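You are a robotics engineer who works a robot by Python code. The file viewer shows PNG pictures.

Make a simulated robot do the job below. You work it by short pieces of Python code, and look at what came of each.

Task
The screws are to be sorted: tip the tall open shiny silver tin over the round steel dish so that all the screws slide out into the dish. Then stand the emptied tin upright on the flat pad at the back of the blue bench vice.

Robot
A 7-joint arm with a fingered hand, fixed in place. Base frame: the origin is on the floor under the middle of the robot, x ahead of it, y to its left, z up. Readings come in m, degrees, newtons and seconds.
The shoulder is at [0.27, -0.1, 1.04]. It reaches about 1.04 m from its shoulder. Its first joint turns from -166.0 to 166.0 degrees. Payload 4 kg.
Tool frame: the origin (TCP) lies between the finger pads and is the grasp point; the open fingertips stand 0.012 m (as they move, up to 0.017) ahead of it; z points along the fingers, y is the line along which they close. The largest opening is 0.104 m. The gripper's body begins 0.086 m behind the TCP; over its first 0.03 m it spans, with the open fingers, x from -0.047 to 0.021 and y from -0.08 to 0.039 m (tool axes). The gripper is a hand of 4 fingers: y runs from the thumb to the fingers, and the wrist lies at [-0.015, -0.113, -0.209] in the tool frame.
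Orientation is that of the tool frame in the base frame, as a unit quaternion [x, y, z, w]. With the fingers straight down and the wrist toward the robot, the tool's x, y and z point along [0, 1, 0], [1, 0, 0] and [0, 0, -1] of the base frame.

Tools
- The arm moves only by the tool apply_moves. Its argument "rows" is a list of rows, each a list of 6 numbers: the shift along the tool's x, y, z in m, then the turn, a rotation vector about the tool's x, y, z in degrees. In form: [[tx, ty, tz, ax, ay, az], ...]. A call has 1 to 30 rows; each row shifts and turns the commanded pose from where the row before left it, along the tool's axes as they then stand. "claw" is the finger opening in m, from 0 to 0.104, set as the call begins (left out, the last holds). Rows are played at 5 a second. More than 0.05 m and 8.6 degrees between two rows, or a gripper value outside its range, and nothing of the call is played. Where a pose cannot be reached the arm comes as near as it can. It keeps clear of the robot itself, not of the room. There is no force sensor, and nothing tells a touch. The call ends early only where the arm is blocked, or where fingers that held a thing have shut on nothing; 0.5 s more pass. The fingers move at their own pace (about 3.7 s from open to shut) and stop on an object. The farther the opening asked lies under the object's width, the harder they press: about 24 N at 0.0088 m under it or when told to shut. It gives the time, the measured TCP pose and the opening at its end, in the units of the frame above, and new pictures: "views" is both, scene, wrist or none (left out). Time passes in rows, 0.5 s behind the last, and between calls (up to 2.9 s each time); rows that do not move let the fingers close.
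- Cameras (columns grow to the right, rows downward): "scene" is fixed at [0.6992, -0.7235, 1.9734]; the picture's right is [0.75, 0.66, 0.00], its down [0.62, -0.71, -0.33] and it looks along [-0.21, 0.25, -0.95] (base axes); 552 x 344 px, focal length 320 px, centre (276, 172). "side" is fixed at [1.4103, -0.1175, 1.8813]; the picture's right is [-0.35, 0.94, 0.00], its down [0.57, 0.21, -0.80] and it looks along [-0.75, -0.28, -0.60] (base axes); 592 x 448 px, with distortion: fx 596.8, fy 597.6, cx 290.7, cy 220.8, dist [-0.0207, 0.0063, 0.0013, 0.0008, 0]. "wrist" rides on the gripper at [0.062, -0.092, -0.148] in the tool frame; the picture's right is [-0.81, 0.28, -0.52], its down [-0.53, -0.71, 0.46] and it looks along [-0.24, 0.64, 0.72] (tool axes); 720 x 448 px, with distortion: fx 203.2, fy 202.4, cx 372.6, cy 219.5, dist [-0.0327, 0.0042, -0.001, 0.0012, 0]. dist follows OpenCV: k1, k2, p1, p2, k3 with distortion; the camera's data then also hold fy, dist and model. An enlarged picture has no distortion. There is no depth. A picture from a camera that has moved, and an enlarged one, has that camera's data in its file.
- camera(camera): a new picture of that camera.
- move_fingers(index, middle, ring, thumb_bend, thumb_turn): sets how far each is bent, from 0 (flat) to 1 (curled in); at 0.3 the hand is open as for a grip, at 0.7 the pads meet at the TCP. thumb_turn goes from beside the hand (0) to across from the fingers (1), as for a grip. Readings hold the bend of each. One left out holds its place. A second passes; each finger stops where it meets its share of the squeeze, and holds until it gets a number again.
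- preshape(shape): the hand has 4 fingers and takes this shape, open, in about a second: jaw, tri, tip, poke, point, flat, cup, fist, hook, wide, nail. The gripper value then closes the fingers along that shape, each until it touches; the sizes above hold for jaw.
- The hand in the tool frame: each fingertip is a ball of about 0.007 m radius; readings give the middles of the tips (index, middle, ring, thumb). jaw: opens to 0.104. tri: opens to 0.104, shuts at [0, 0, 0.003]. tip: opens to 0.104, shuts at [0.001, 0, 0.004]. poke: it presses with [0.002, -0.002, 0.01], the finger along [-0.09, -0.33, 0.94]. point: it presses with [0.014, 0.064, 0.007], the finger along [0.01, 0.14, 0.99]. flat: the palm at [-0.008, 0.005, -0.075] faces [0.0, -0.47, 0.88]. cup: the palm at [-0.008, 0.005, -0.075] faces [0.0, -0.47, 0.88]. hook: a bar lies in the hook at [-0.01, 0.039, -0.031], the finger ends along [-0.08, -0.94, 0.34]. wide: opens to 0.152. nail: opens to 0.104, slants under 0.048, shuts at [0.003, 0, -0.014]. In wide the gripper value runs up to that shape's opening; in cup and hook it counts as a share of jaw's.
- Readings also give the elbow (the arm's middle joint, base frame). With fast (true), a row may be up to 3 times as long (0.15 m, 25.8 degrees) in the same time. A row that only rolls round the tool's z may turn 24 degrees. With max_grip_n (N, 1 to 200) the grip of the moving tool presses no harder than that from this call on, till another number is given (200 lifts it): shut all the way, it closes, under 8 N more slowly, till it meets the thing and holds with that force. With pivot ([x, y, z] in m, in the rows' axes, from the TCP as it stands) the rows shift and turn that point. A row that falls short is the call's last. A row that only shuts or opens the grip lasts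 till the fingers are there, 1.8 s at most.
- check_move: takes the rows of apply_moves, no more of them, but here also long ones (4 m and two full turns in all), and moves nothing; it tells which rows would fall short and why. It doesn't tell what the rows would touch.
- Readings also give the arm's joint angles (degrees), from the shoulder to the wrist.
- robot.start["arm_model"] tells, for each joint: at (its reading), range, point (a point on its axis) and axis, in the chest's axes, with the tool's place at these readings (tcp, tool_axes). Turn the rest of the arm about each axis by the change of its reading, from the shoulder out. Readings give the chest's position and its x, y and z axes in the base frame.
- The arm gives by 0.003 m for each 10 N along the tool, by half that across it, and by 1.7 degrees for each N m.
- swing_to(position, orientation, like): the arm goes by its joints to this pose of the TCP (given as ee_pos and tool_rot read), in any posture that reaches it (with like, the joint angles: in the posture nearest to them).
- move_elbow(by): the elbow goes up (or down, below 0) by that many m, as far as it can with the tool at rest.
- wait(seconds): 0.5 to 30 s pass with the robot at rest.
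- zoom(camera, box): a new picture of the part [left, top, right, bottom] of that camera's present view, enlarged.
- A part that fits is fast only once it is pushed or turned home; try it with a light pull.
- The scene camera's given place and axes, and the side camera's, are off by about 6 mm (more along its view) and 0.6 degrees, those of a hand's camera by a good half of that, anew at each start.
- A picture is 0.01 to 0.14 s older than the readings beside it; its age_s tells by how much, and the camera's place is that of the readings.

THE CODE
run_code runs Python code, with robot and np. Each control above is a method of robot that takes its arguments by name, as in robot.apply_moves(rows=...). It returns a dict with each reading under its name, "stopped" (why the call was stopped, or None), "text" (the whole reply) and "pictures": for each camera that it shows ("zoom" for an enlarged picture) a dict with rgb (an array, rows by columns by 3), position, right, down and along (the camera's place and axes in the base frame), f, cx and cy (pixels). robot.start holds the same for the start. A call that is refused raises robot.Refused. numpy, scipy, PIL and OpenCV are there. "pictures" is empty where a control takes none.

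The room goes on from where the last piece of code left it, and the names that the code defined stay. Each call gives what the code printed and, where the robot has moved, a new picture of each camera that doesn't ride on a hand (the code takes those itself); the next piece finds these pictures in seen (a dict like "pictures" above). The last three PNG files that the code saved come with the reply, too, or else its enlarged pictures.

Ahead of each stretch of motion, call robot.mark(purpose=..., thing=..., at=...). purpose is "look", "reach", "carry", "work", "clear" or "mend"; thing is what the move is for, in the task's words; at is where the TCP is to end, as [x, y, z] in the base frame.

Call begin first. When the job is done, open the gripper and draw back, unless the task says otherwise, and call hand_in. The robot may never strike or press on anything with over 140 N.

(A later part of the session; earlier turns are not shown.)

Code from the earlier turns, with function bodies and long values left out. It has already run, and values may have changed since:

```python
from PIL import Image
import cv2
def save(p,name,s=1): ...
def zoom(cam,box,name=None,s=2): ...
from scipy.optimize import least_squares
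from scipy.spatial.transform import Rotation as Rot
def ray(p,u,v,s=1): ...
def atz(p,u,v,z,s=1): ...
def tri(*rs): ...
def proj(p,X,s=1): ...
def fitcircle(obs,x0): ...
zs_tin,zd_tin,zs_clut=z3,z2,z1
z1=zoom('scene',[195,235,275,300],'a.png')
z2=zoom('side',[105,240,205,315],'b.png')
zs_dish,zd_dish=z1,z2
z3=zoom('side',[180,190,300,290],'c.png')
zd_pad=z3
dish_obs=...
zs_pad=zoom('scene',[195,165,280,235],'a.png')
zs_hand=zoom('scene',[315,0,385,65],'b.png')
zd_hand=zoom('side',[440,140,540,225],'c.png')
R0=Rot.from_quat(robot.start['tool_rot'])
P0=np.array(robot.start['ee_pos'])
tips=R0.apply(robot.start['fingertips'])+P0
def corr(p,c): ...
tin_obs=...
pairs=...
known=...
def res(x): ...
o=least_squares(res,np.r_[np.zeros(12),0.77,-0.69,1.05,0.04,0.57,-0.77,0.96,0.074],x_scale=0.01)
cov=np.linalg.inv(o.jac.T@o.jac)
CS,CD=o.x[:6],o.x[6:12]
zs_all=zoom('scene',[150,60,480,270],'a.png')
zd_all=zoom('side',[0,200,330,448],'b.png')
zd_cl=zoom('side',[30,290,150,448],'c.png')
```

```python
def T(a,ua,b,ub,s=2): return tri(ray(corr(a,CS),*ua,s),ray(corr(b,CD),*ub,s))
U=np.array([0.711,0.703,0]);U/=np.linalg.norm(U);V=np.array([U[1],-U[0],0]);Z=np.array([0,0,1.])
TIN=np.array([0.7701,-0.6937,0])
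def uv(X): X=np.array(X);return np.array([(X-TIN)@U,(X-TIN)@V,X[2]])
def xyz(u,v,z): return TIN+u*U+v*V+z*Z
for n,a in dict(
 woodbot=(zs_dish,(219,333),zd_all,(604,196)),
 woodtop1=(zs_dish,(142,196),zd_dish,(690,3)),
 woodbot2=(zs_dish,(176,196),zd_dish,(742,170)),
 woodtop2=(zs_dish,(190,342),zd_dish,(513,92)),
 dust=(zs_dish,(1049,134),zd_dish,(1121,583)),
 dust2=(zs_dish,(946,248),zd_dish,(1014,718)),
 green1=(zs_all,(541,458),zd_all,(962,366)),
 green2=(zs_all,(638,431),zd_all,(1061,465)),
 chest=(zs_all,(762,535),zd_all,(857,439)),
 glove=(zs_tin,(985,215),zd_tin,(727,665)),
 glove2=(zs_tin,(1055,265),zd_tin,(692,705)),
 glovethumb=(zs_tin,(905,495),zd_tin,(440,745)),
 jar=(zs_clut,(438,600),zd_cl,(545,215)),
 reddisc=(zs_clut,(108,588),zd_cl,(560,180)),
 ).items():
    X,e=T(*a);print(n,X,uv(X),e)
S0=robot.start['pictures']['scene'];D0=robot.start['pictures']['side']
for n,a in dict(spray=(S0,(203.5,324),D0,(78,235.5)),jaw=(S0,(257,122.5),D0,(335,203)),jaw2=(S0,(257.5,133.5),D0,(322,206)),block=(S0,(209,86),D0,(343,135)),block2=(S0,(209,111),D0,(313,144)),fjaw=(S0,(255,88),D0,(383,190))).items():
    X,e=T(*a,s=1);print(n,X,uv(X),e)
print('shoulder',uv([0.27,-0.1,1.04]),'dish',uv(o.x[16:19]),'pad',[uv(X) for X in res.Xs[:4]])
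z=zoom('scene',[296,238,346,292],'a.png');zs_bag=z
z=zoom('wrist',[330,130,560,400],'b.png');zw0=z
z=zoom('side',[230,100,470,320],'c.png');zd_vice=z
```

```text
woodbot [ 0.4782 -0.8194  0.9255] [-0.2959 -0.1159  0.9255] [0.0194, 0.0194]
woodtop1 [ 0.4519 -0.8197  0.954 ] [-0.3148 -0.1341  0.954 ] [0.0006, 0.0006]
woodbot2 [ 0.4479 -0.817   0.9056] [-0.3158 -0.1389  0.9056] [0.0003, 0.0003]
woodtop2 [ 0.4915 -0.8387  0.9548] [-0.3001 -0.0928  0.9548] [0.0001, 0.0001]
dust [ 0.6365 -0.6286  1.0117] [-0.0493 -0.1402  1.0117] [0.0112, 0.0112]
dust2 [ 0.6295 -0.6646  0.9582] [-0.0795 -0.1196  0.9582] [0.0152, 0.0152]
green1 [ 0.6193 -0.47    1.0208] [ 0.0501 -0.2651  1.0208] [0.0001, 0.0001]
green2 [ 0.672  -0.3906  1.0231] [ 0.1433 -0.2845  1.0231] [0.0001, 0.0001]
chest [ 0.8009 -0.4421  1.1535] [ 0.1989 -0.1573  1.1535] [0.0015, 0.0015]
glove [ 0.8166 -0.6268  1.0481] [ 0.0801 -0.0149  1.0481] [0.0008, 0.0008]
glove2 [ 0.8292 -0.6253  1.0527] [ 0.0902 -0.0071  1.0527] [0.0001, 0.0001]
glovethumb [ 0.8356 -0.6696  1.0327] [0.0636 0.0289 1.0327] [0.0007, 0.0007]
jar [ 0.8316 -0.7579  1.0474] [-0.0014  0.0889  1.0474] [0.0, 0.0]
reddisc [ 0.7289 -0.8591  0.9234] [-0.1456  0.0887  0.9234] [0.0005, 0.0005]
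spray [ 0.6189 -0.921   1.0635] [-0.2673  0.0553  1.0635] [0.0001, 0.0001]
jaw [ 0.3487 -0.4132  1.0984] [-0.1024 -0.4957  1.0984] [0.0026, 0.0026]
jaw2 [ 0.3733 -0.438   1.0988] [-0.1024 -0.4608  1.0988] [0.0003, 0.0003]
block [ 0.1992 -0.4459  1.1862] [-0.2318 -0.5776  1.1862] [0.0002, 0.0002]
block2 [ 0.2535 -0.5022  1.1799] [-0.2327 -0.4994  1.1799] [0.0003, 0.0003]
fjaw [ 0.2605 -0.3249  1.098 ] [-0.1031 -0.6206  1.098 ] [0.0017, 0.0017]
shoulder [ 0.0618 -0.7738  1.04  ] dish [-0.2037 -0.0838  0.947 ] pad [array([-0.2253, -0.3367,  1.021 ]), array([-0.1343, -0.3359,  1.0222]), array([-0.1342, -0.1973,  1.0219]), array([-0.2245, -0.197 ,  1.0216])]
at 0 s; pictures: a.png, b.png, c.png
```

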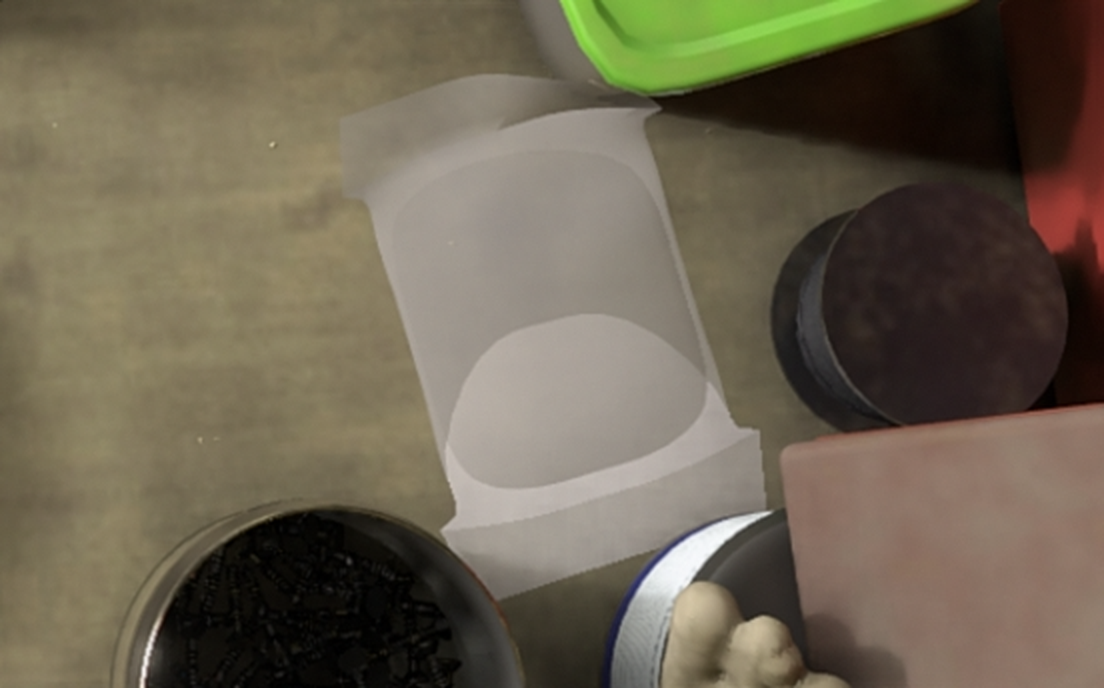

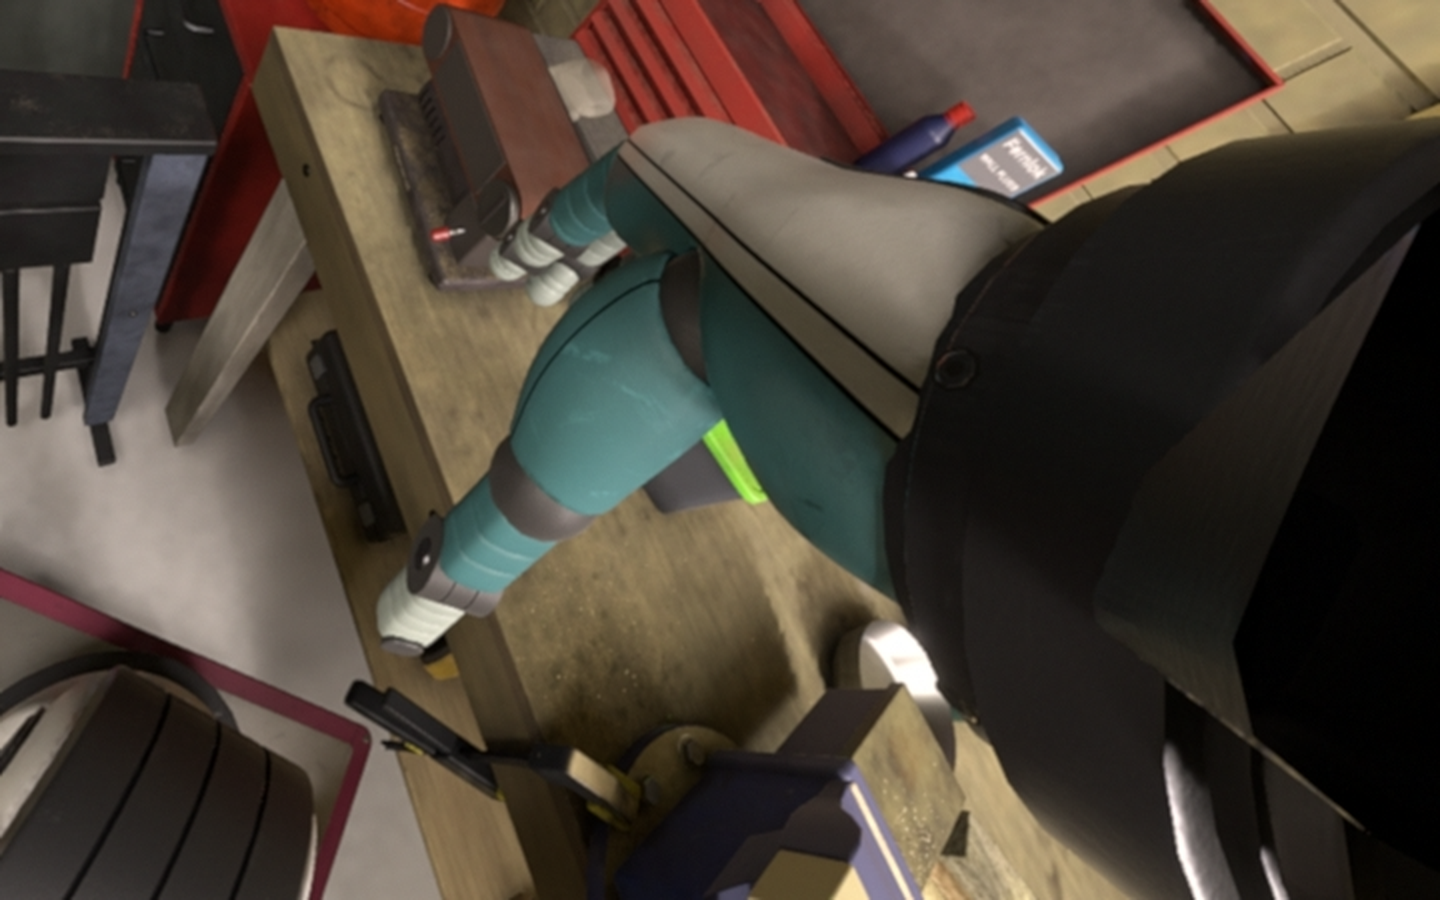

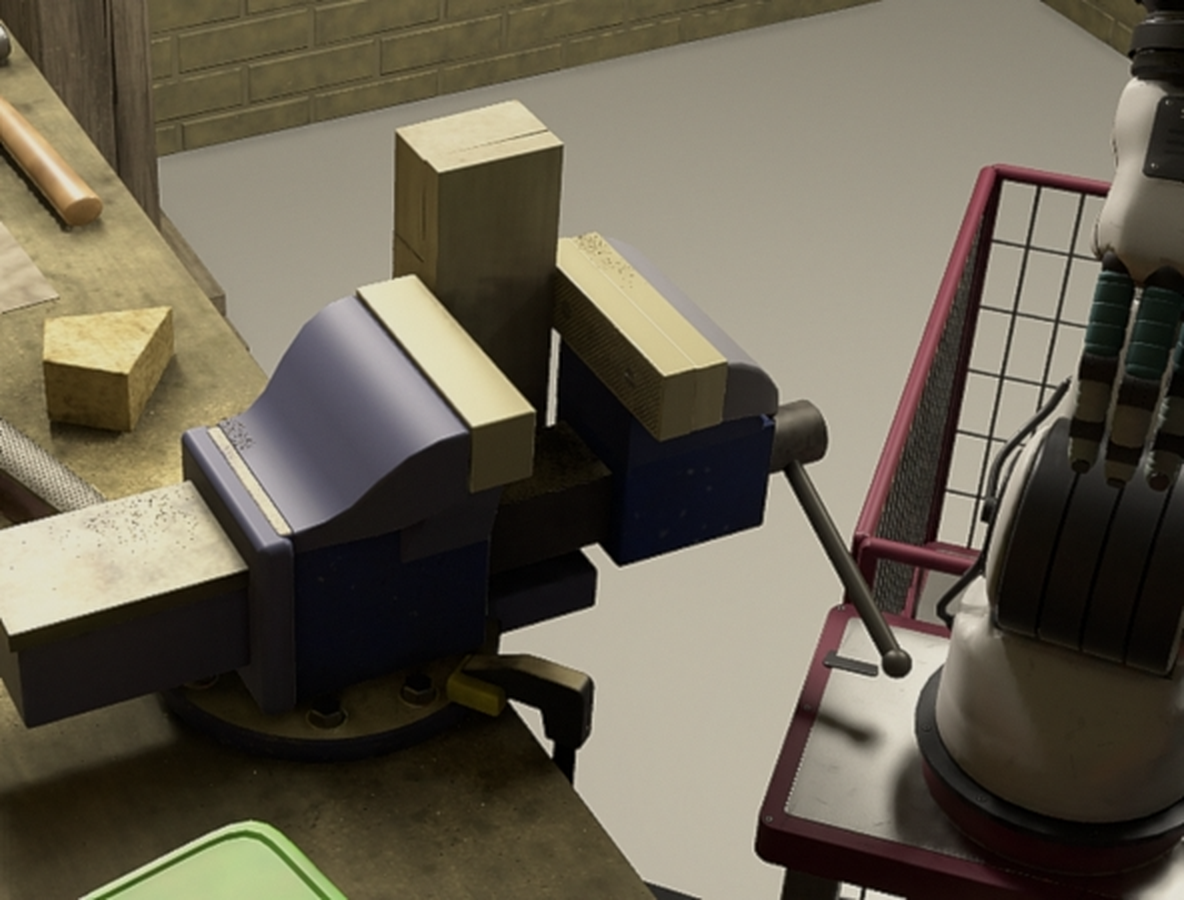

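```python
def sil(p,u,v,s=2,c=TIN):
    o_,d=ray(p,u,v,s); t=-((o_-c)[:2]@d[:2])/(d[:2]@d[:2]);X=o_+t*d
    return round(float(np.linalg.norm((X-c)[:2])),4),round(float(X[2]),4)
for pt in[(797,345),(806,375),(820,405),(832,460),(850,545),(881,715),(279,450),(290,505),(291,545),(310,625),(329,700)]: print(pt,sil(corr(zd_tin,CD),*pt))
for z_ in(0.905,0.96,1.02):
    print(z_,[np.round(np.linalg.norm(uv(atz(corr(zs_tin,CS),*pt,z_,2))[:2]),4) for pt in[(237,330),(262,215),(340,125),(450,84),(265,440),(330,535),(400,590)]])
zs_big=zoom('scene',[160,170,400,344])
def ortho(p,z,u0,u1,v0,v1,res_=0.0005,name='a.png'):
    uu,vv=np.meshgrid(np.arange(u0,u1,res_),np.arange(v0,v1,res_))
    X=TIN+uu[...,None]*U+vv[...,None]*V+z*Z
    q=proj(p,X.reshape(-1,3)).reshape(*uu.shape,2).astype(np.float32)-0.5
    im=cv2.remap(p['rgb'],q[...,0],q[...,1],cv2.INTER_CUBIC)
    for a in np.arange(np.ceil(u0/0.05)*0.05,u1,0.05):
        x=int((a-u0)/res_);cv2.line(im,(x,0),(x,im.shape[0]),(0,255,255),1);cv2.putText(im,'%.2f'%a,(x+2,12),0,0.4,(255,255,0))
    for a in np.arange(np.ceil(v0/0.05)*0.05,v1,0.05):
        y=int((a-v0)/res_);cv2.line(im,(0,y),(im.shape[1],y),(0,255,255),1);cv2.putText(im,'%.2f'%a,(2,y-2),0,0.4,(255,255,0))
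    Image.fromarray(im).save(name);return im
ortho(corr(zs_big,CS),1.03,-0.35,0.25,-0.36,0.14,name='a.png')
ortho(corr(zs_big,CS),0.92,-0.35,0.25,-0.36,0.14,name='b.png');
z=zoom('side',[125,310,175,350],'c.png')
```

```text
(797, 345) (0.0416, 1.035)
(806, 375) (0.042, 1.0278)
(820, 405) (0.0433, 1.0203)
(832, 460) (0.0434, 1.007)
(850, 545) (0.0435, 0.9862)
(881, 715) (0.0429, 0.9433)
(279, 450) (0.0412, 1.0423)
(290, 505) (0.0417, 1.0297)
(291, 545) (0.0432, 1.0209)
(310, 625) (0.0437, 1.0019)
(329, 700) (0.0439, 0.9836)
0.905 [np.float64(0.0441), np.float64(0.0441), np.float64(0.0442), np.float64(0.0452), np.float64(0.0438), np.float64(0.0458), np.float64(0.0489)]
0.96 [np.float64(0.0457), np.float64(0.0459), np.float64(0.045), np.float64(0.0443), np.float64(0.0446), np.float64(0.045), np.float64(0.0466)]
1.02 [np.float64(0.0476), np.float64(0.0478), np.float64(0.0461), np.float64(0.0437), np.float64(0.0457), np.float64(0.0445), np.float64(0.0444)]
at 0 s; pictures: a.png, b.png, c.png
```

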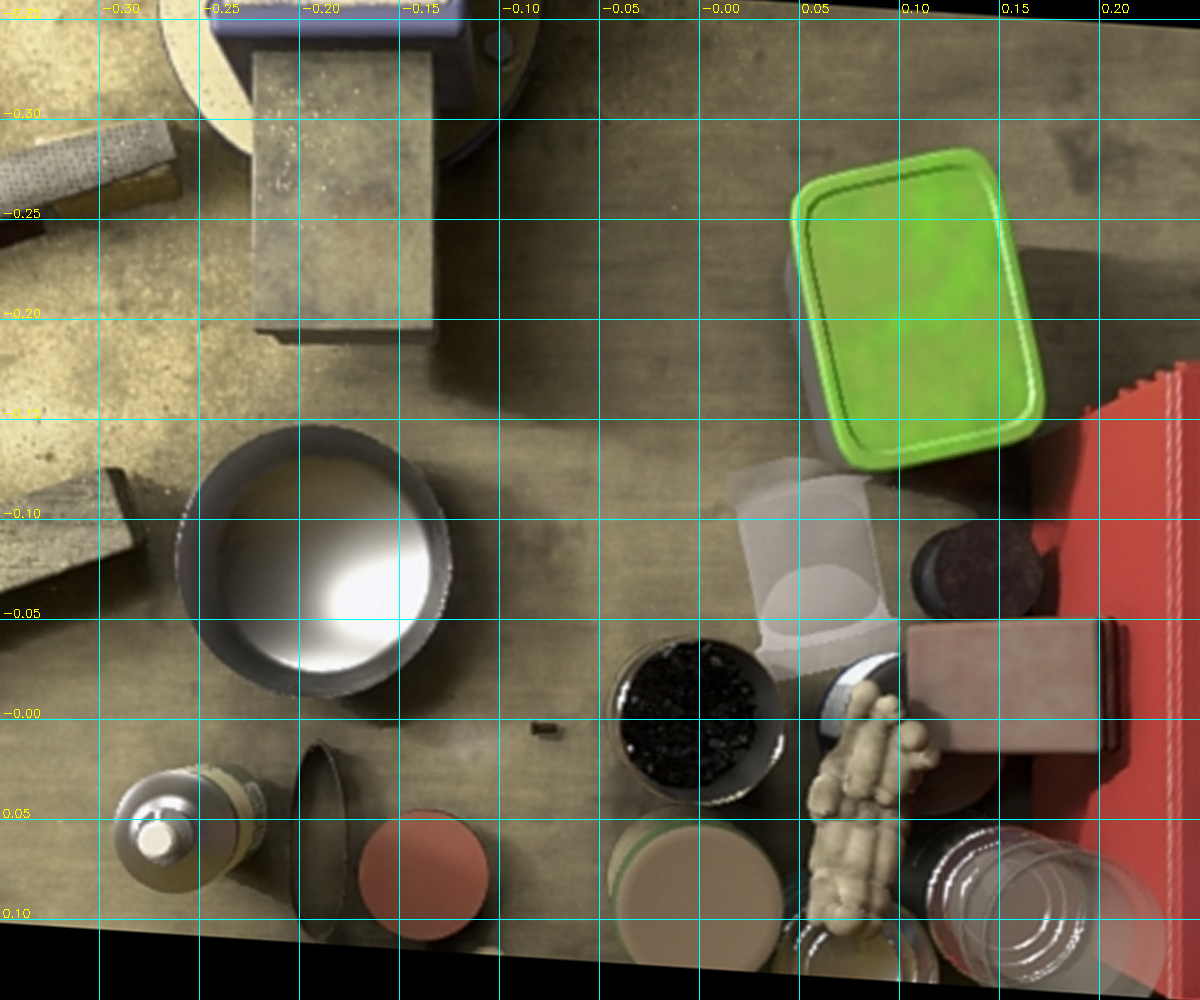

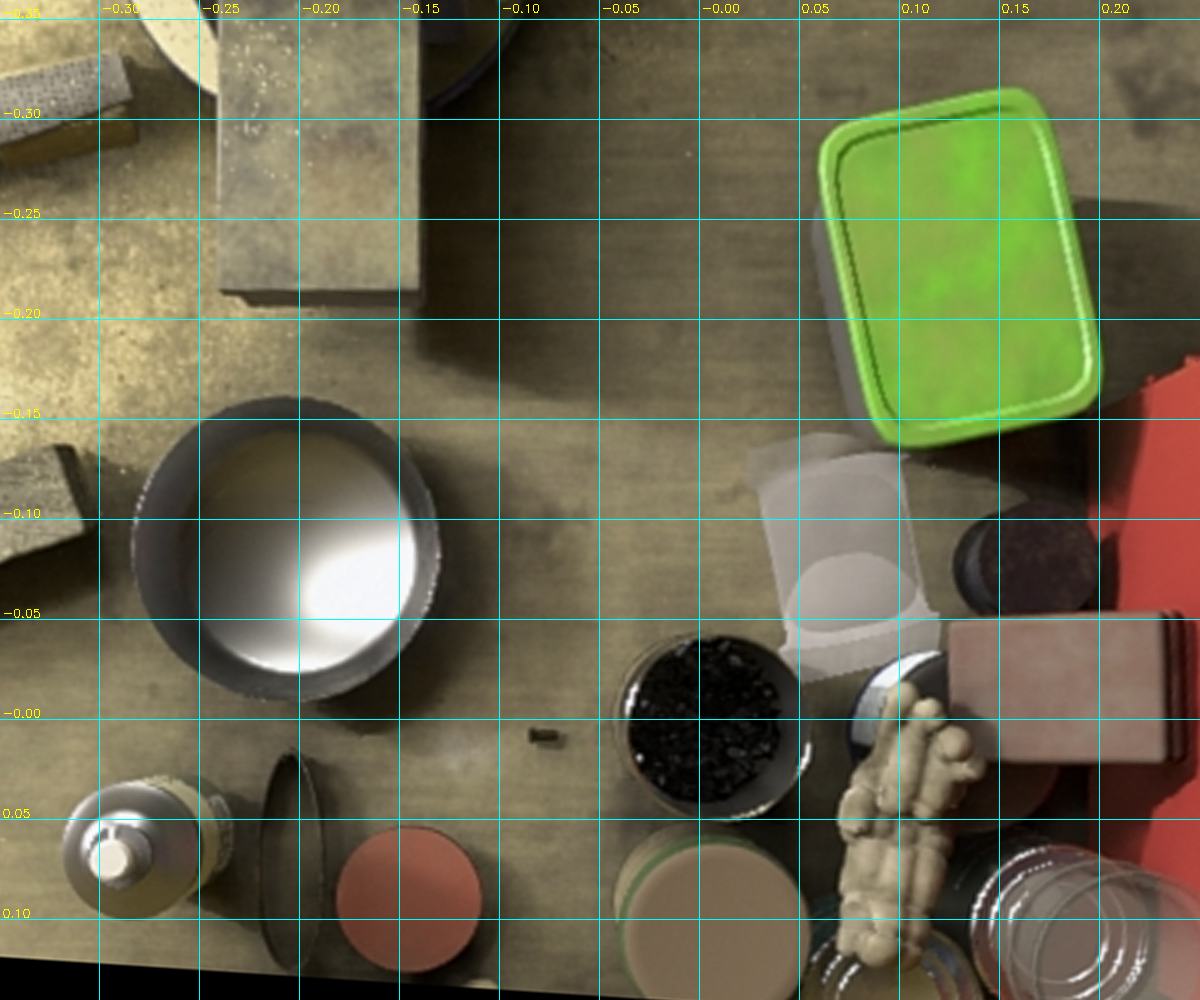

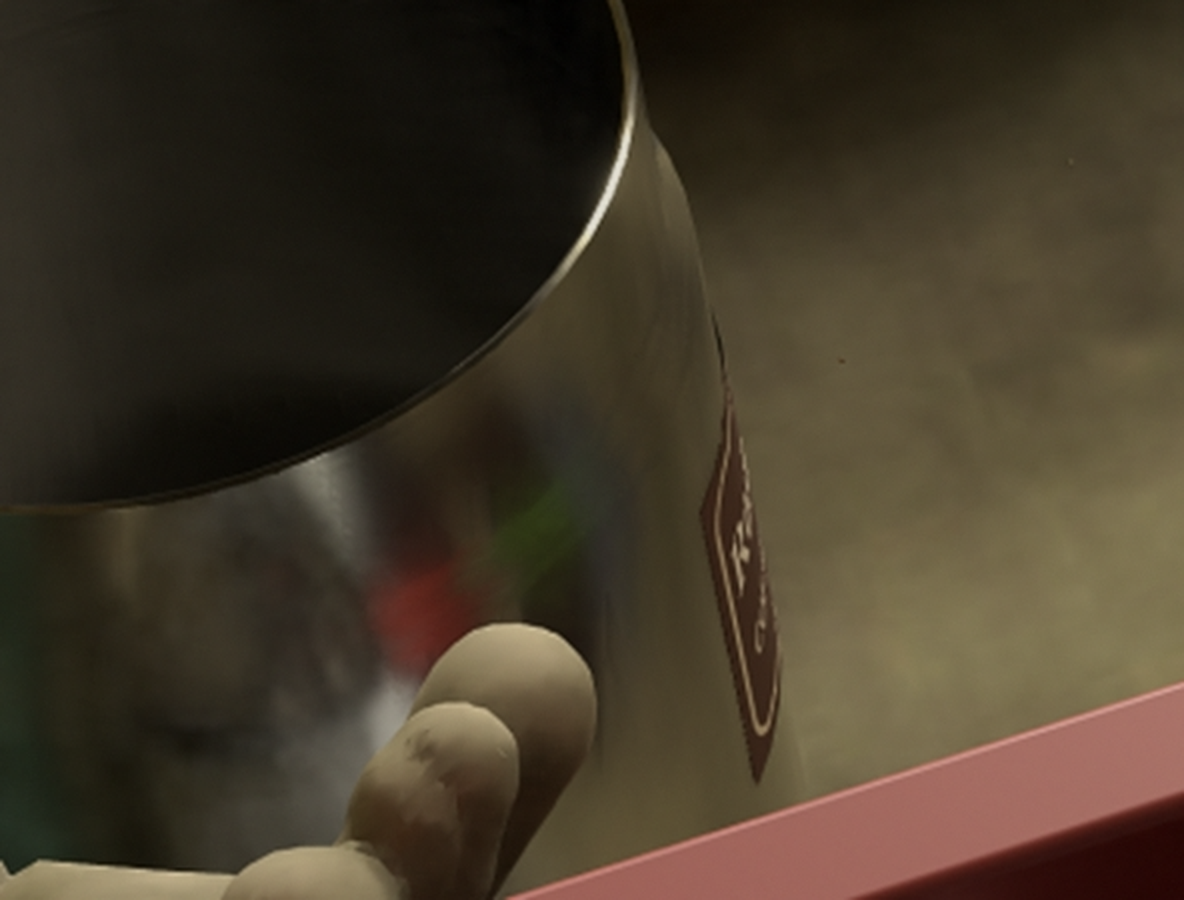

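```python
AM=robot.start['arm_model'];CP=np.array(robot.start['chest position']);CA=np.array(robot.start['chest axes']).T
Q0=np.array(AM['at']);RNG=np.array(AM['range']);PT=np.array(AM['point']);AX=np.array(AM['axis']);AX/=np.linalg.norm(AX,axis=1)[:,None]
def fk(q):
    R=np.eye(3);t=np.zeros(3);pts=[]
    for i in range(7):
        pts.append(R@PT[i]+t)
        Ri=Rot.from_rotvec(AX[i]*np.radians(q[i]-Q0[i])).as_matrix()
        t=t+R@(PT[i]-Ri@PT[i]);R=R@Ri
    return CP+CA@(R@np.array(AM['tcp'])+t),Rot.from_matrix(CA@R@np.array(AM['tool_axes']).T),CP+np.array(pts)@CA.T
def ik(p,R,q0):
    def r(q):
        a,b,pts=fk(q)
        return np.r_[(a-p)*1000,np.degrees((b*R.inv()).as_rotvec())*5,(q-q0)*0.02,q[2]*0.01]
    o=least_squares(r,np.clip(q0,RNG[:,0]+.1,RNG[:,1]-.1),bounds=(RNG[:,0],RNG[:,1]));return o.x,np.linalg.norm(o.fun[:6])
def seg(a,b,r,n=4): return [list(np.array(a)+(np.array(b)-a)*t)+[r] for t in np.linspace(0,1,n)]
def hand(w=0.104):
    h=w/2+0.007;S=[]
    for x0,x1 in((0.012,0.006),(-0.012,-0.011),(-0.036,-0.028)):
        S+=seg([x0,0.03,-0.08],[(x0+x1)/2,h*0.6+0.024,-0.042],0.011)+seg([(x0+x1)/2,h*0.6+0.024,-0.042],[x1,h+0.005,-0.016],0.01,3)+seg([x1,h+0.005,-0.016],[x1,h,0.004],0.008,3)
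    S+=seg([0,-0.035,-0.10],[0,-0.048,-0.065],0.02,3)+seg([0,-0.05,-0.06],[0,-h,-0.02],0.011)+seg([0,-h,-0.02],[0,-h,0.002],0.008,3)
    for x in(-0.027,0.002): S+=seg([x,0.018,-0.09],[x,-0.035,-0.125],0.022)
    S+=seg([-0.015,-0.06,-0.14],[-0.015,-0.09,-0.18],0.04,3)+[[-0.015,-0.113,-0.209,0.06]]
    S+=[[0.062,-0.097,-0.155,0.03]]
    return np.array(S)
def box(c,h,ang=0):
    ca,sa=np.cos(np.radians(ang)),np.sin(np.radians(ang))
    def f(P):
        d=P-np.array(c);d=np.stack([d[:,0]*ca+d[:,1]*sa,-d[:,0]*sa+d[:,1]*ca,d[:,2]],1);q=np.abs(d)-h
        return np.linalg.norm(np.maximum(q,0),axis=1)+np.minimum(q.max(1),0)
    return f
def bx(u0,u1,v0,v1,z1,z0=0.8): return box([(u0+u1)/2,(v0+v1)/2,(z0+z1)/2],np.array([u1-u0,v1-v0,z1-z0])/2)
def cyl(u,v,r,z1):
    def f(P):
        q=np.stack([np.hypot(P[:,0]-u,P[:,1]-v)-r,P[:,2]-z1],1);return np.linalg.norm(np.maximum(q,0),axis=1)+np.minimum(q.max(1),0)
    return f
DISH=np.array([-0.2037,-0.0838,0.947])
def dishf(P):
    r=np.hypot(P[:,0]-DISH[0],P[:,1]-DISH[1]);a=np.array([0.062,0.905]);b=np.array([0.0745,DISH[2]]);q=np.stack([r,P[:,2]],1)
    t=np.clip((q-a)@(b-a)/((b-a)@(b-a)),0,1);return np.linalg.norm(q-a-t[:,None]*(b-a),axis=1)
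OB=dict(bench=bx(-1.5,0.75,-0.48,0.3,0.905),pad=bx(-0.225,-0.134,-0.337,-0.197,1.022),v1=bx(-0.245,-0.115,-0.385,-0.337,1.05),v2=bx(-0.25,-0.11,-0.41,-0.385,1.07),v3=bx(-0.26,-0.10,-0.67,-0.41,1.10),
 block=bx(-0.29,-0.23,-0.58,-0.495,1.186),green=box([0.109,-0.205,0.96],np.array([0.053,0.074,0.063]),-13),chest=bx(0.195,0.7,-0.17,0.14,1.155),lid=bx(0.195,0.7,0.1,0.2,1.45),plugs=bx(0.2,0.35,0.0,0.13,1.3),
 bag=bx(0.025,0.12,-0.14,-0.02,0.95),jar=cyl(-0.001,0.092,0.044,1.048),glove=bx(0.056,0.12,-0.02,0.11,1.055),stuff=bx(0.10,0.2,-0.1,0.15,1.05),spray=cyl(-0.267,0.055,0.033,1.066),disc=cyl(-0.146,0.089,0.036,0.925),wood=bx(-0.5,-0.295,-0.14,-0.03,0.955),dish=dishf,sander=bx(0.3,0.6,-0.47,-0.2,1.06))
M=np.stack([U,V,Z])
def clear(p,R,S,skip=(),n=3):
    P=(R.apply(S[:,:3])+p-TIN)@M.T
    d={k:float((f(P)-S[:,3]).min()) for k,f in OB.items() if k not in skip}
    return [(k,round(v,3)) for k,v in sorted(d.items(),key=lambda a:a[1])[:n]]
def armclear(q):
    _,_,pts=fk(q);S=np.array(seg(pts[1],pts[3],0.07,8)+seg(pts[3],pts[4],0.065,3)+seg(pts[4],pts[5],0.055,8))
    return clear(np.zeros(3),Rot.identity(),S,n=1)
def Rup(yaw,pitch,roll=0):
    a=np.radians(yaw);z=np.sin(a)*U+np.cos(a)*V
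    return Rot.from_matrix(np.stack([Z,np.cross(z,Z),z],1))*Rot.from_euler('y',-pitch,degrees=True)*Rot.from_euler('z',roll,degrees=True)
print(fk(Q0)[0],Rup(30,15).apply([0,0,1]))
qg=np.array([55,20,0,100,60,-60,0.])
for yaw in(15,25,35):
  for pitch in(0,10,20):
    R=Rup(yaw,pitch);p=xyz(0,0,0.988)+R.apply([0,0,0.004])
    print(yaw,pitch,clear(p,R,hand(),n=4))
from scipy.spatial.transform import Slerp
R=Rup(28,12);p=xyz(0,0,0.988)
sl=Slerp([0,1],Rot.concatenate([R0,R]));q=Q0
for t in np.linspace(0,1,21):
    q,e=ik(P0+(p-P0)*t,sl(t),q);print(np.round(q),round(e,2))
```

```text
[ 0.412  -0.0975  1.2338] [ 0.9316 -0.2553 -0.2588]
15 0 [('green', -0.066), ('bag', -0.016), ('glove', -0.011), ('bench', 0.008)]
15 10 [('green', -0.066), ('glove', -0.011), ('bag', 0.007), ('stuff', 0.033)]
15 20 [('green', -0.039), ('glove', -0.01), ('bag', 0.029), ('stuff', 0.034)]
25 0 [('green', -0.029), ('glove', -0.008), ('bag', -0.003), ('bench', 0.008)]
25 10 [('green', -0.029), ('glove', -0.008), ('bag', 0.015), ('jar', 0.024)]
25 20 [('green', -0.023), ('glove', -0.008), ('jar', 0.024), ('bag', 0.028)]
35 0 [('glove', 0.002), ('bench', 0.008), ('green', 0.011), ('jar', 0.015)]
35 10 [('glove', 0.002), ('green', 0.011), ('jar', 0.014), ('bag', 0.029)]
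35 20 [('glove', 0.002), ('green', 0.012), ('jar', 0.013), ('bag', 0.028)]
[  6. -55.  -1. 131.   3.  67.  -7.] 0.0
[  7. -55.  -6. 134.   3.  60.  -8.] 0.0
[  8. -54. -11. 137.   2.  53.  -8.] 0.0
[  9. -52. -17. 139.   3.  46.  -9.] 0.0
[  8. -49. -22. 141.   3.  38. -10.] 0.0
[  7. -47. -28. 143.   5.  30. -11.] 0.0
[  3. -44. -34. 144.   7.  22. -12.] 0.0
[ -2. -41. -42. 145.   9.  14. -13.] 0.0
[-10. -40. -51. 145.  10.   5. -13.] 0.0
[-18. -40. -60. 145.  10.  -3. -12.] 0.0
[-27. -41. -69. 144.  11. -11. -11.] 0.0
[-36. -43. -78. 143.  11. -18. -11.] 0.0
[-44. -47. -84. 141.  13. -26. -11.] 0.0
[-50. -53. -89. 138.  15. -32. -13.] 0.0
[-56. -59. -91. 136.  16. -39. -16.] 0.0
[-60. -67. -92. 132.  17. -45. -18.] 0.0
[-64. -76. -92. 128.  17. -51. -21.] 0.0
[-68. -84. -90. 124.  16. -55. -24.] 0.0
[-71. -84. -93. 119.  12. -57. -16.] 0.0
[-75. -84. -96. 113.  10. -59.  -9.] 0.0
[-80. -84. -98. 107.   9. -60.  -2.] 0.0
at 0 s; pictures: none, as the robot has not moved
```

```python
def overlay(z,c,P,rad,name,s=2):
    im=np.array(Image.fromarray(z['rgb']).resize((z['rgb'].shape[1]*s,z['rgb'].shape[0]*s),Image.LANCZOS));p=corr(z,c)
    for X,r in zip(P,rad):
        q=proj(p,X,s)[0];d=(X-p['position'])@p['along']
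        cv2.circle(im,(int(q[0]),int(q[1])),max(1,int(r/d*p['f']*s)),(255,255,0),1)
    Image.fromarray(im).save(name)
H=hand();pts=fk(Q0)[2]
P=np.vstack([R0.apply(H[:,:3])+P0,pts[[1,3,4]]]);rad=np.r_[H[:,3],0.07,0.07,0.055]
overlay(zoom('side',[420,20,580,230]),CD,P,rad,'a.png')
overlay(zoom('scene',[250,0,400,100]),CS,P,rad,'b.png')
def rows_between(poses):
    rows=[]
    for (p0,r0),(p1,r1) in zip(poses[:-1],poses[1:]):
        rows.append(list(map(float,np.r_[r0.inv().apply(p1-p0),np.degrees((r0.inv()*r1).as_rotvec())])))
    return rows
R=Rup(36,12);p=xyz(-0.06,-0.09,1.06)
r=robot.check_move(rows=rows_between([(P0,R0),(p,R)]));print(r)
```

```text
{'stopped': None, 'text': 'every row is in reach\nfingertips at the last pose, as now bent (base frame): [[0.658, -0.729, 1.065], [0.656, -0.73, 1.048], [0.648, -0.729, 1.032], [0.675, -0.613, 1.059]]', 'every row is in reach': '', 'fingertips at the last pose, as now bent (base frame)': [[0.658, -0.729, 1.065], [0.656, -0.73, 1.048], [0.648, -0.729, 1.032], [0.675, -0.613, 1.059]], 'pictures': {}}
at 0 s; pictures: scene, side, a.png, b.png
```

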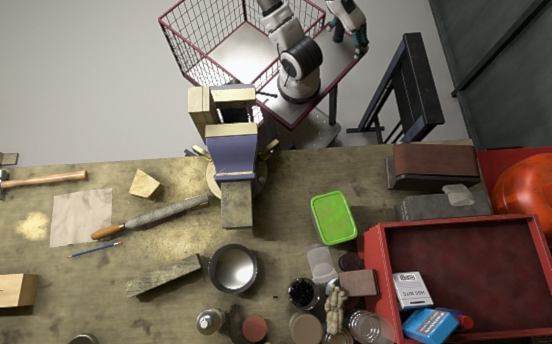

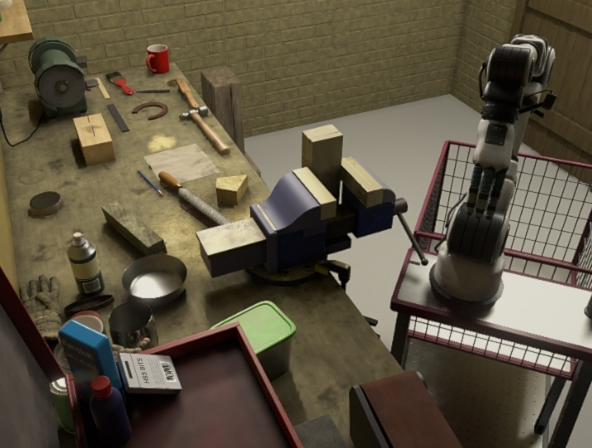

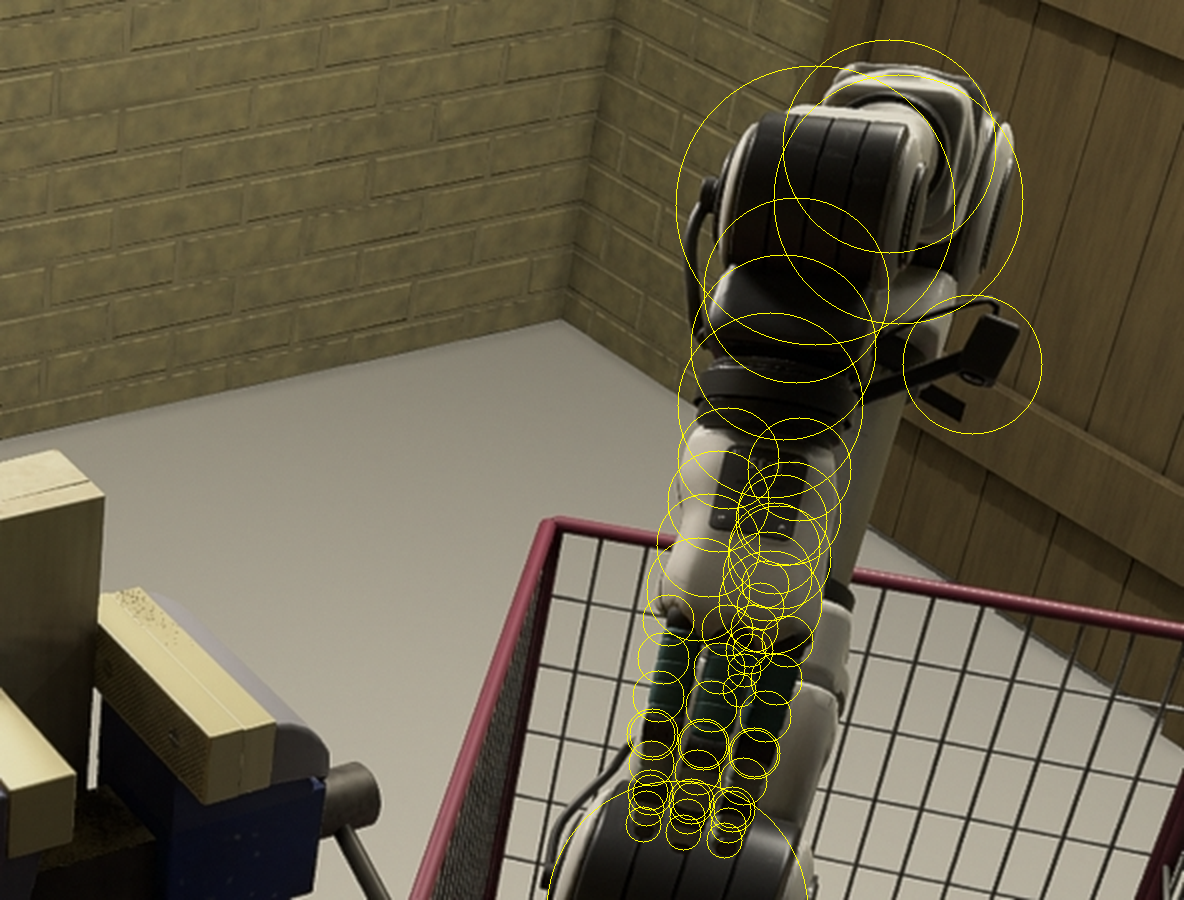

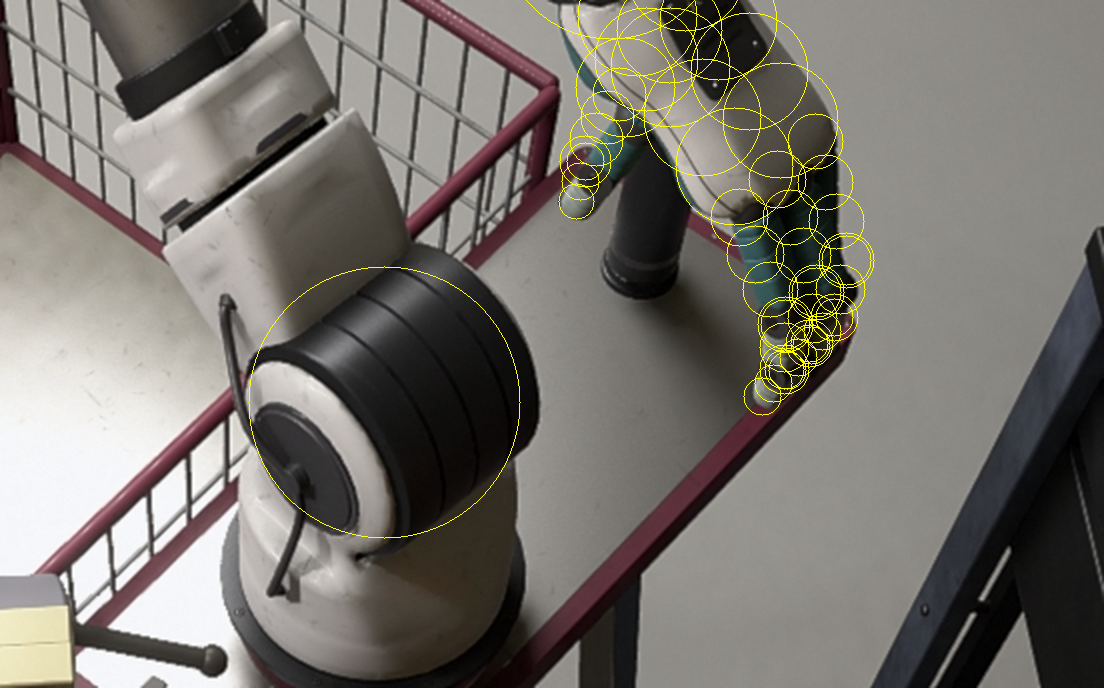

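```python
OB['glove']=bx(0.056,0.12,0.022,0.11,1.055);OB['glove2']=bx(0.068,0.12,-0.02,0.03,1.055)
def ikup(p,R,q0,q3=0):
    def r(q):
        a,b,pts=fk(q)
        return np.r_[(a-p)*1000,np.degrees((b*R.inv()).as_rotvec())*5,(q-q0)*0.001,(q[2]-q3)*0.1]
    o=least_squares(r,np.clip(q0,RNG[:,0]+.1,RNG[:,1]-.1),bounds=(RNG[:,0],RNG[:,1]));return o.x,np.linalg.norm(o.fun[:6])
YG,PG=36,10
Rg=Rup(YG,PG);zh=np.sin(np.radians(YG))*U+np.cos(np.radians(YG))*V
pg=xyz(0,0,0.983)+zh*0.003
HT=0.136
# tin frame: origin base centre, axes as tool with zero pitch (x = tin axis)
tin_R=Rg.inv()*Rup(YG,0);tin_p=Rg.inv().apply(xyz(0,0,0.905)-pg)
def tincloud():
    return np.array([list(tin_p+tin_R.apply([h,r*np.cos(a),r*np.sin(a)]))+[0] for h in np.linspace(0,HT,18) for r in[0.0435 if h<0.12 else 0.0415] for a in np.linspace(0,2*np.pi,36,endpoint=False)])
def tool_from_tin(pb,Rt): R=Rt*tin_R.inv();return pb-R.apply(tin_p),R
def pourpose(phi,yaw,tilt,lip):
    d=-np.cos(np.radians(phi))*U+np.sin(np.radians(phi))*V
    Rt_=Rot.from_rotvec(np.cross(Z,d)*np.radians(tilt))
    return tool_from_tin(lip-Rt_.apply(HT*Z+0.0412*d),Rt_*Rup(yaw,0))
def lipat(phi,off,z):
    d=-np.cos(np.radians(phi))*U+np.sin(np.radians(phi))*V
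    return xyz(DISH[0],DISH[1],z)-off*d
qg,e=ikup(pg,Rg,np.array([55,40,0,100,0,-50,90.]));print('grasp',qg,e,clear(pg,Rg,hand(),n=5),armclear(qg))
HC=hand(0.087);TC=tincloud()
for phi in(-10,0,10):
  for psi in(15,30,45):
    q=qg;print('phi',phi,'psi',psi)
    for tilt,z_ in((40,1.07),(70,1.0),(90,0.975),(105,0.965),(120,0.962),(140,0.962)):
        p,R=pourpose(phi,phi-psi,tilt,lipat(phi,0.028,z_));q,e=ikup(p,R,q)
        print('  ',tilt,np.round(q),round(e,1),clear(p,R,HC,n=2),clear(p,R,TC,n=1),armclear(q))
for yaw in(-10,-25,-40,-55):
    p,R=tool_from_tin(xyz(-0.1795,-0.262,1.022),Rup(yaw,0));q,e=ikup(p,R,qg)
    print(yaw,np.round(q),round(e,1),clear(p,R,hand()),armclear(q))
```

```text
grasp [ 54.8103  44.876    0.     105.5228 -10.0286 -52.7698  88.9186] 3.69870157999583e-06 [('glove2', 0.012), ('jar', 0.014), ('green', 0.016), ('bag', 0.025), ('bench', 0.04)] [('green', 0.015)]
phi -10 psi 15
   40 [ 49.  30.   0. 100. 101. -36.  43.] 0.0 [('dish', 0.044), ('pad', 0.05)] [('dish', 0.042)] [('v3', 0.095)]
   70 [ 56.  29.   0. 101. 149. -14.  11.] 0.0 [('dish', 0.017), ('pad', 0.028)] [('dish', 0.032)] [('v3', 0.087)]
   90 [ 87.  34.  33. 100. 164. -15.  -4.] 0.2 [('dish', 0.01), ('pad', 0.018)] [('dish', 0.026)] [('v3', 0.055)]
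   105 [105.  43.  54.  98. 164. -18.  -5.] 0.2 [('pad', 0.012), ('dish', 0.013)] [('dish', 0.027)] [('v3', 0.018)]
   120 [115.  55.  69.  96. 164. -23.  -6.] 0.1 [('pad', 0.009), ('dish', 0.022)] [('dish', 0.034)] [('v3', -0.013)]
   140 [122.  72.  82.  92. 164. -29.  -5.] 0.1 [('pad', 0.002), ('dish', 0.035)] [('dish', 0.043)] [('v3', -0.04)]
phi -10 psi 30
   40 [ 46.  34.   0.  88. 123. -52.  26.] 0.0 [('dish', 0.047), ('pad', 0.058)] [('dish', 0.041)] [('v3', 0.095)]
   70 [ 55.  32.   0.  89. 162. -37.   1.] 0.0 [('dish', 0.021), ('pad', 0.042)] [('dish', 0.032)] [('v3', 0.086)]
   90 [ 85.  37.  34.  87. 164. -39.  -2.] 0.1 [('dish', 0.015), ('pad', 0.028)] [('dish', 0.026)] [('v3', 0.049)]
   105 [101.  46.  54.  85. 164. -42.  -3.] 0.1 [('dish', 0.019), ('pad', 0.023)] [('dish', 0.027)] [('v3', 0.012)]
   120 [110.  57.  68.  83. 164. -47.  -4.] 0.1 [('pad', 0.019), ('dish', 0.028)] [('dish', 0.034)] [('v3', -0.022)]
   140 [117.  73.  83.  78. 164. -53.  -3.] 0.1 [('pad', 0.013), ('dish', 0.042)] [('dish', 0.043)] [('v3', -0.06)]
phi -10 psi 45
   40 [ 45.  41.   0.  73. 135. -72.  17.] 0.0 [('dish', 0.054), ('pad', 0.063)] [('dish', 0.042)] [('chest', 0.093)]
   70 [ 56.  39.   3.  74. 164. -61.   1.] 0.0 [('dish', 0.028), ('pad', 0.053)] [('dish', 0.032)] [('v3', 0.08)]
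   90 [ 81.  43.  34.  72. 164. -63.  -1.] 0.1 [('dish', 0.022), ('pad', 0.045)] [('dish', 0.026)] [('v3', 0.04)]
   105 [ 94.  51.  52.  70. 164. -66.  -2.] 0.1 [('dish', 0.025), ('pad', 0.041)] [('dish', 0.027)] [('v3', 0.005)]
   120 [102.  61.  66.  66. 164. -71.  -3.] 0.1 [('dish', 0.034), ('pad', 0.036)] [('dish', 0.034)] [('v3', -0.029)]
   140 [108.  75.  82.  60. 164. -77.  -3.] 0.1 [('pad', 0.026), ('dish', 0.048)] [('dish', 0.043)] [('block', -0.076)]
phi 0 psi 15
   40 [ 52.  26.   0. 107.  89. -26.  47.] 0.0 [('pad', 0.029), ('dish', 0.044)] [('dish', 0.042)] [('v3', 0.095)]
   70 [ 66.  27.   9. 104. 164. -11. -15.] 0.1 [('pad', 0.008), ('dish', 0.017)] [('dish', 0.032)] [('v3', 0.081)]
   90 [ 99.  37.  46. 100. 164. -19. -17.] 0.2 [('pad', 0.004), ('dish', 0.01)] [('dish', 0.026)] [('v3', 0.038)]
   105 [111.  49.  62.  96. 164. -26. -17.] 0.1 [('pad', 0.004), ('dish', 0.013)] [('dish', 0.027)] [('v3', 0.003)]
   120 [117.  60.  73.  92. 164. -34. -15.] 0.1 [('pad', 0.004), ('dish', 0.022)] [('dish', 0.034)] [('block', -0.025)]
   140 [121.  76.  85.  85. 164. -43. -11.] 0.1 [('pad', 0.001), ('dish', 0.035)] [('dish', 0.043)] [('v3', -0.06)]
phi 0 psi 30
   40 [ 48.  29.   0.  97. 118. -42.  24.] 0.0 [('pad', 0.041), ('dish', 0.047)] [('dish', 0.041)] [('v3', 0.096)]
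   70 [ 61.  30.   6.  94. 164. -33. -12.] 0.0 [('dish', 0.021), ('pad', 0.024)] [('dish', 0.032)] [('v3', 0.082)]
   90 [ 92.  38.  42.  89. 164. -41. -13.] 0.1 [('dish', 0.015), ('pad', 0.015)] [('dish', 0.026)] [('v3', 0.04)]
   105 [104.  49.  58.  84. 164. -49. -14.] 0.1 [('pad', 0.014), ('dish', 0.019)] [('dish', 0.027)] [('v3', 0.002)]
   120 [110.  61.  71.  78. 164. -57. -13.] 0.1 [('pad', 0.014), ('dish', 0.028)] [('dish', 0.034)] [('block', -0.032)]
   140 [113.  76.  84.  70. 164. -66.  -9.] 0.1 [('pad', 0.012), ('dish', 0.042)] [('dish', 0.043)] [('v3', -0.073)]
phi 0 psi 45
   40 [ 46.  35.   0.  84. 131. -61.  14.] 0.0 [('pad', 0.044), ('dish', 0.054)] [('dish', 0.042)] [('v3', 0.095)]
   70 [ 59.  35.   5.  80. 164. -56.  -9.] 0.0 [('dish', 0.028), ('pad', 0.036)] [('dish', 0.032)] [('v3', 0.08)]
   90 [ 84.  43.  36.  74. 164. -64. -11.] 0.1 [('dish', 0.022), ('pad', 0.033)] [('dish', 0.026)] [('v3', 0.037)]
   105 [ 95.  52.  53.  68. 164. -71. -12.] 0.1 [('dish', 0.025), ('pad', 0.032)] [('dish', 0.027)] [('v3', 0.001)]
   120 [100.  63.  66.  61. 164. -80. -12.] 0.1 [('pad', 0.033), ('dish', 0.034)] [('dish', 0.034)] [('block', -0.035)]
   140 [102.  76.  82.  49. 164. -91.  -9.] 0.2 [('pad', 0.027), ('dish', 0.048)] [('dish', 0.043)] [('block', -0.089)]
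phi 10 psi 15
   40 [ 56.  23.  -0. 112.  69. -17.  58.] 0.0 [('pad', 0.011), ('dish', 0.044)] [('dish', 0.042)] [('v3', 0.094)]
   70 [ 64.  26.  -0. 106.  43.  14.  98.] 0.0 [('pad', -0.007), ('dish', 0.017)] [('dish', 0.032)] [('v3', 0.084)]
   90 [ 70.  30.   0. 100.  53.  35.  96.] 0.0 [('pad', -0.011), ('dish', 0.01)] [('dish', 0.026)] [('v3', 0.073)]
   105 [ 74.  34.   0.  93.  57.  50. 100.] 0.0 [('pad', -0.011), ('dish', 0.013)] [('dish', 0.027)] [('v3', 0.063)]
   120 [ 78.  39.   0.  86.  61.  64. 106.] 0.0 [('pad', -0.003), ('dish', 0.022)] [('dish', 0.034)] [('v3', 0.046)]
   140 [ 82.  47.   0.  77.  68.  81. 115.] 0.0 [('pad', 0.002), ('dish', 0.035)] [('dish', 0.043)] [('v3', 0.021)]
phi 10 psi 30
   40 [ 51.  25.   0. 104. 112. -32.  21.] 0.0 [('pad', 0.02), ('dish', 0.047)] [('dish', 0.041)] [('v3', 0.097)]
   70 [ 72.  28.  16.  97. 164. -31. -24.] 0.1 [('pad', 0.011), ('dish', 0.021)] [('dish', 0.032)] [('v3', 0.076)]
   90 [ 98.  40.  47.  89. 164. -45. -25.] 0.1 [('pad', 0.006), ('dish', 0.015)] [('dish', 0.026)] [('v3', 0.03)]
   105 [106.  52.  61.  81. 164. -56. -24.] 0.1 [('pad', 0.008), ('dish', 0.019)] [('dish', 0.027)] [('v3', -0.007)]
   120 [109.  63.  72.  73. 164. -67. -21.] 0.1 [('pad', 0.011), ('dish', 0.028)] [('dish', 0.034)] [('block', -0.047)]
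   140 [109.  78.  84.  60. 164. -80. -15.] 0.1 [('pad', 0.013), ('dish', 0.042)] [('dish', 0.043)] [('v3', -0.081)]
phi 10 psi 45
   40 [ 48.  30.   0.  94. 127. -51.  11.] 0.0 [('pad', 0.025), ('dish', 0.054)] [('dish', 0.042)] [('v3', 0.096)]
   70 [ 62.  32.   8.  85. 164. -52. -20.] 0.0 [('pad', 0.021), ('dish', 0.028)] [('dish', 0.032)] [('v3', 0.079)]
   90 [ 87.  42.  38.  76. 164. -65. -22.] 0.1 [('pad', 0.018), ('dish', 0.022)] [('dish', 0.026)] [('v3', 0.035)]
   105 [ 95.  53.  53.  66. 164. -77. -22.] 0.1 [('pad', 0.018), ('dish', 0.025)] [('dish', 0.027)] [('v3', -0.002)]
   120 [ 98.  64.  65.  55. 164. -89. -21.] 0.1 [('pad', 0.021), ('dish', 0.034)] [('dish', 0.034)] [('block', -0.045)]
   140 [  94.   78.   79.   34.  164. -107.  -17.] 0.2 [('pad', 0.029), ('dish', 0.048)] [('dish', 0.043)] [('v3', -0.073)]
-10 [ 61.  14.  -0. 140.  37. -60.  69.] 0.0 [('v3', -0.015), ('v2', 0.002), ('v1', 0.017)] [('v3', 0.016)]
-25 [ 53.  17.  -0. 135.  62. -67.  59.] 0.0 [('v2', 0.014), ('v1', 0.016), ('v3', 0.02)] [('v3', 0.058)]
-40 [ 48.  22.   0. 126.  81. -75.  52.] 0.0 [('v1', 0.015), ('v2', 0.024), ('pad', 0.042)] [('green', 0.072)]
-55 [ 46.  27.   0. 116.  96. -85.  47.] 0.0 [('v1', 0.015), ('v2', 0.038), ('green', 0.04)] [('green', 0.045)]
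at 0 s; pictures: none, as the robot has not moved
```

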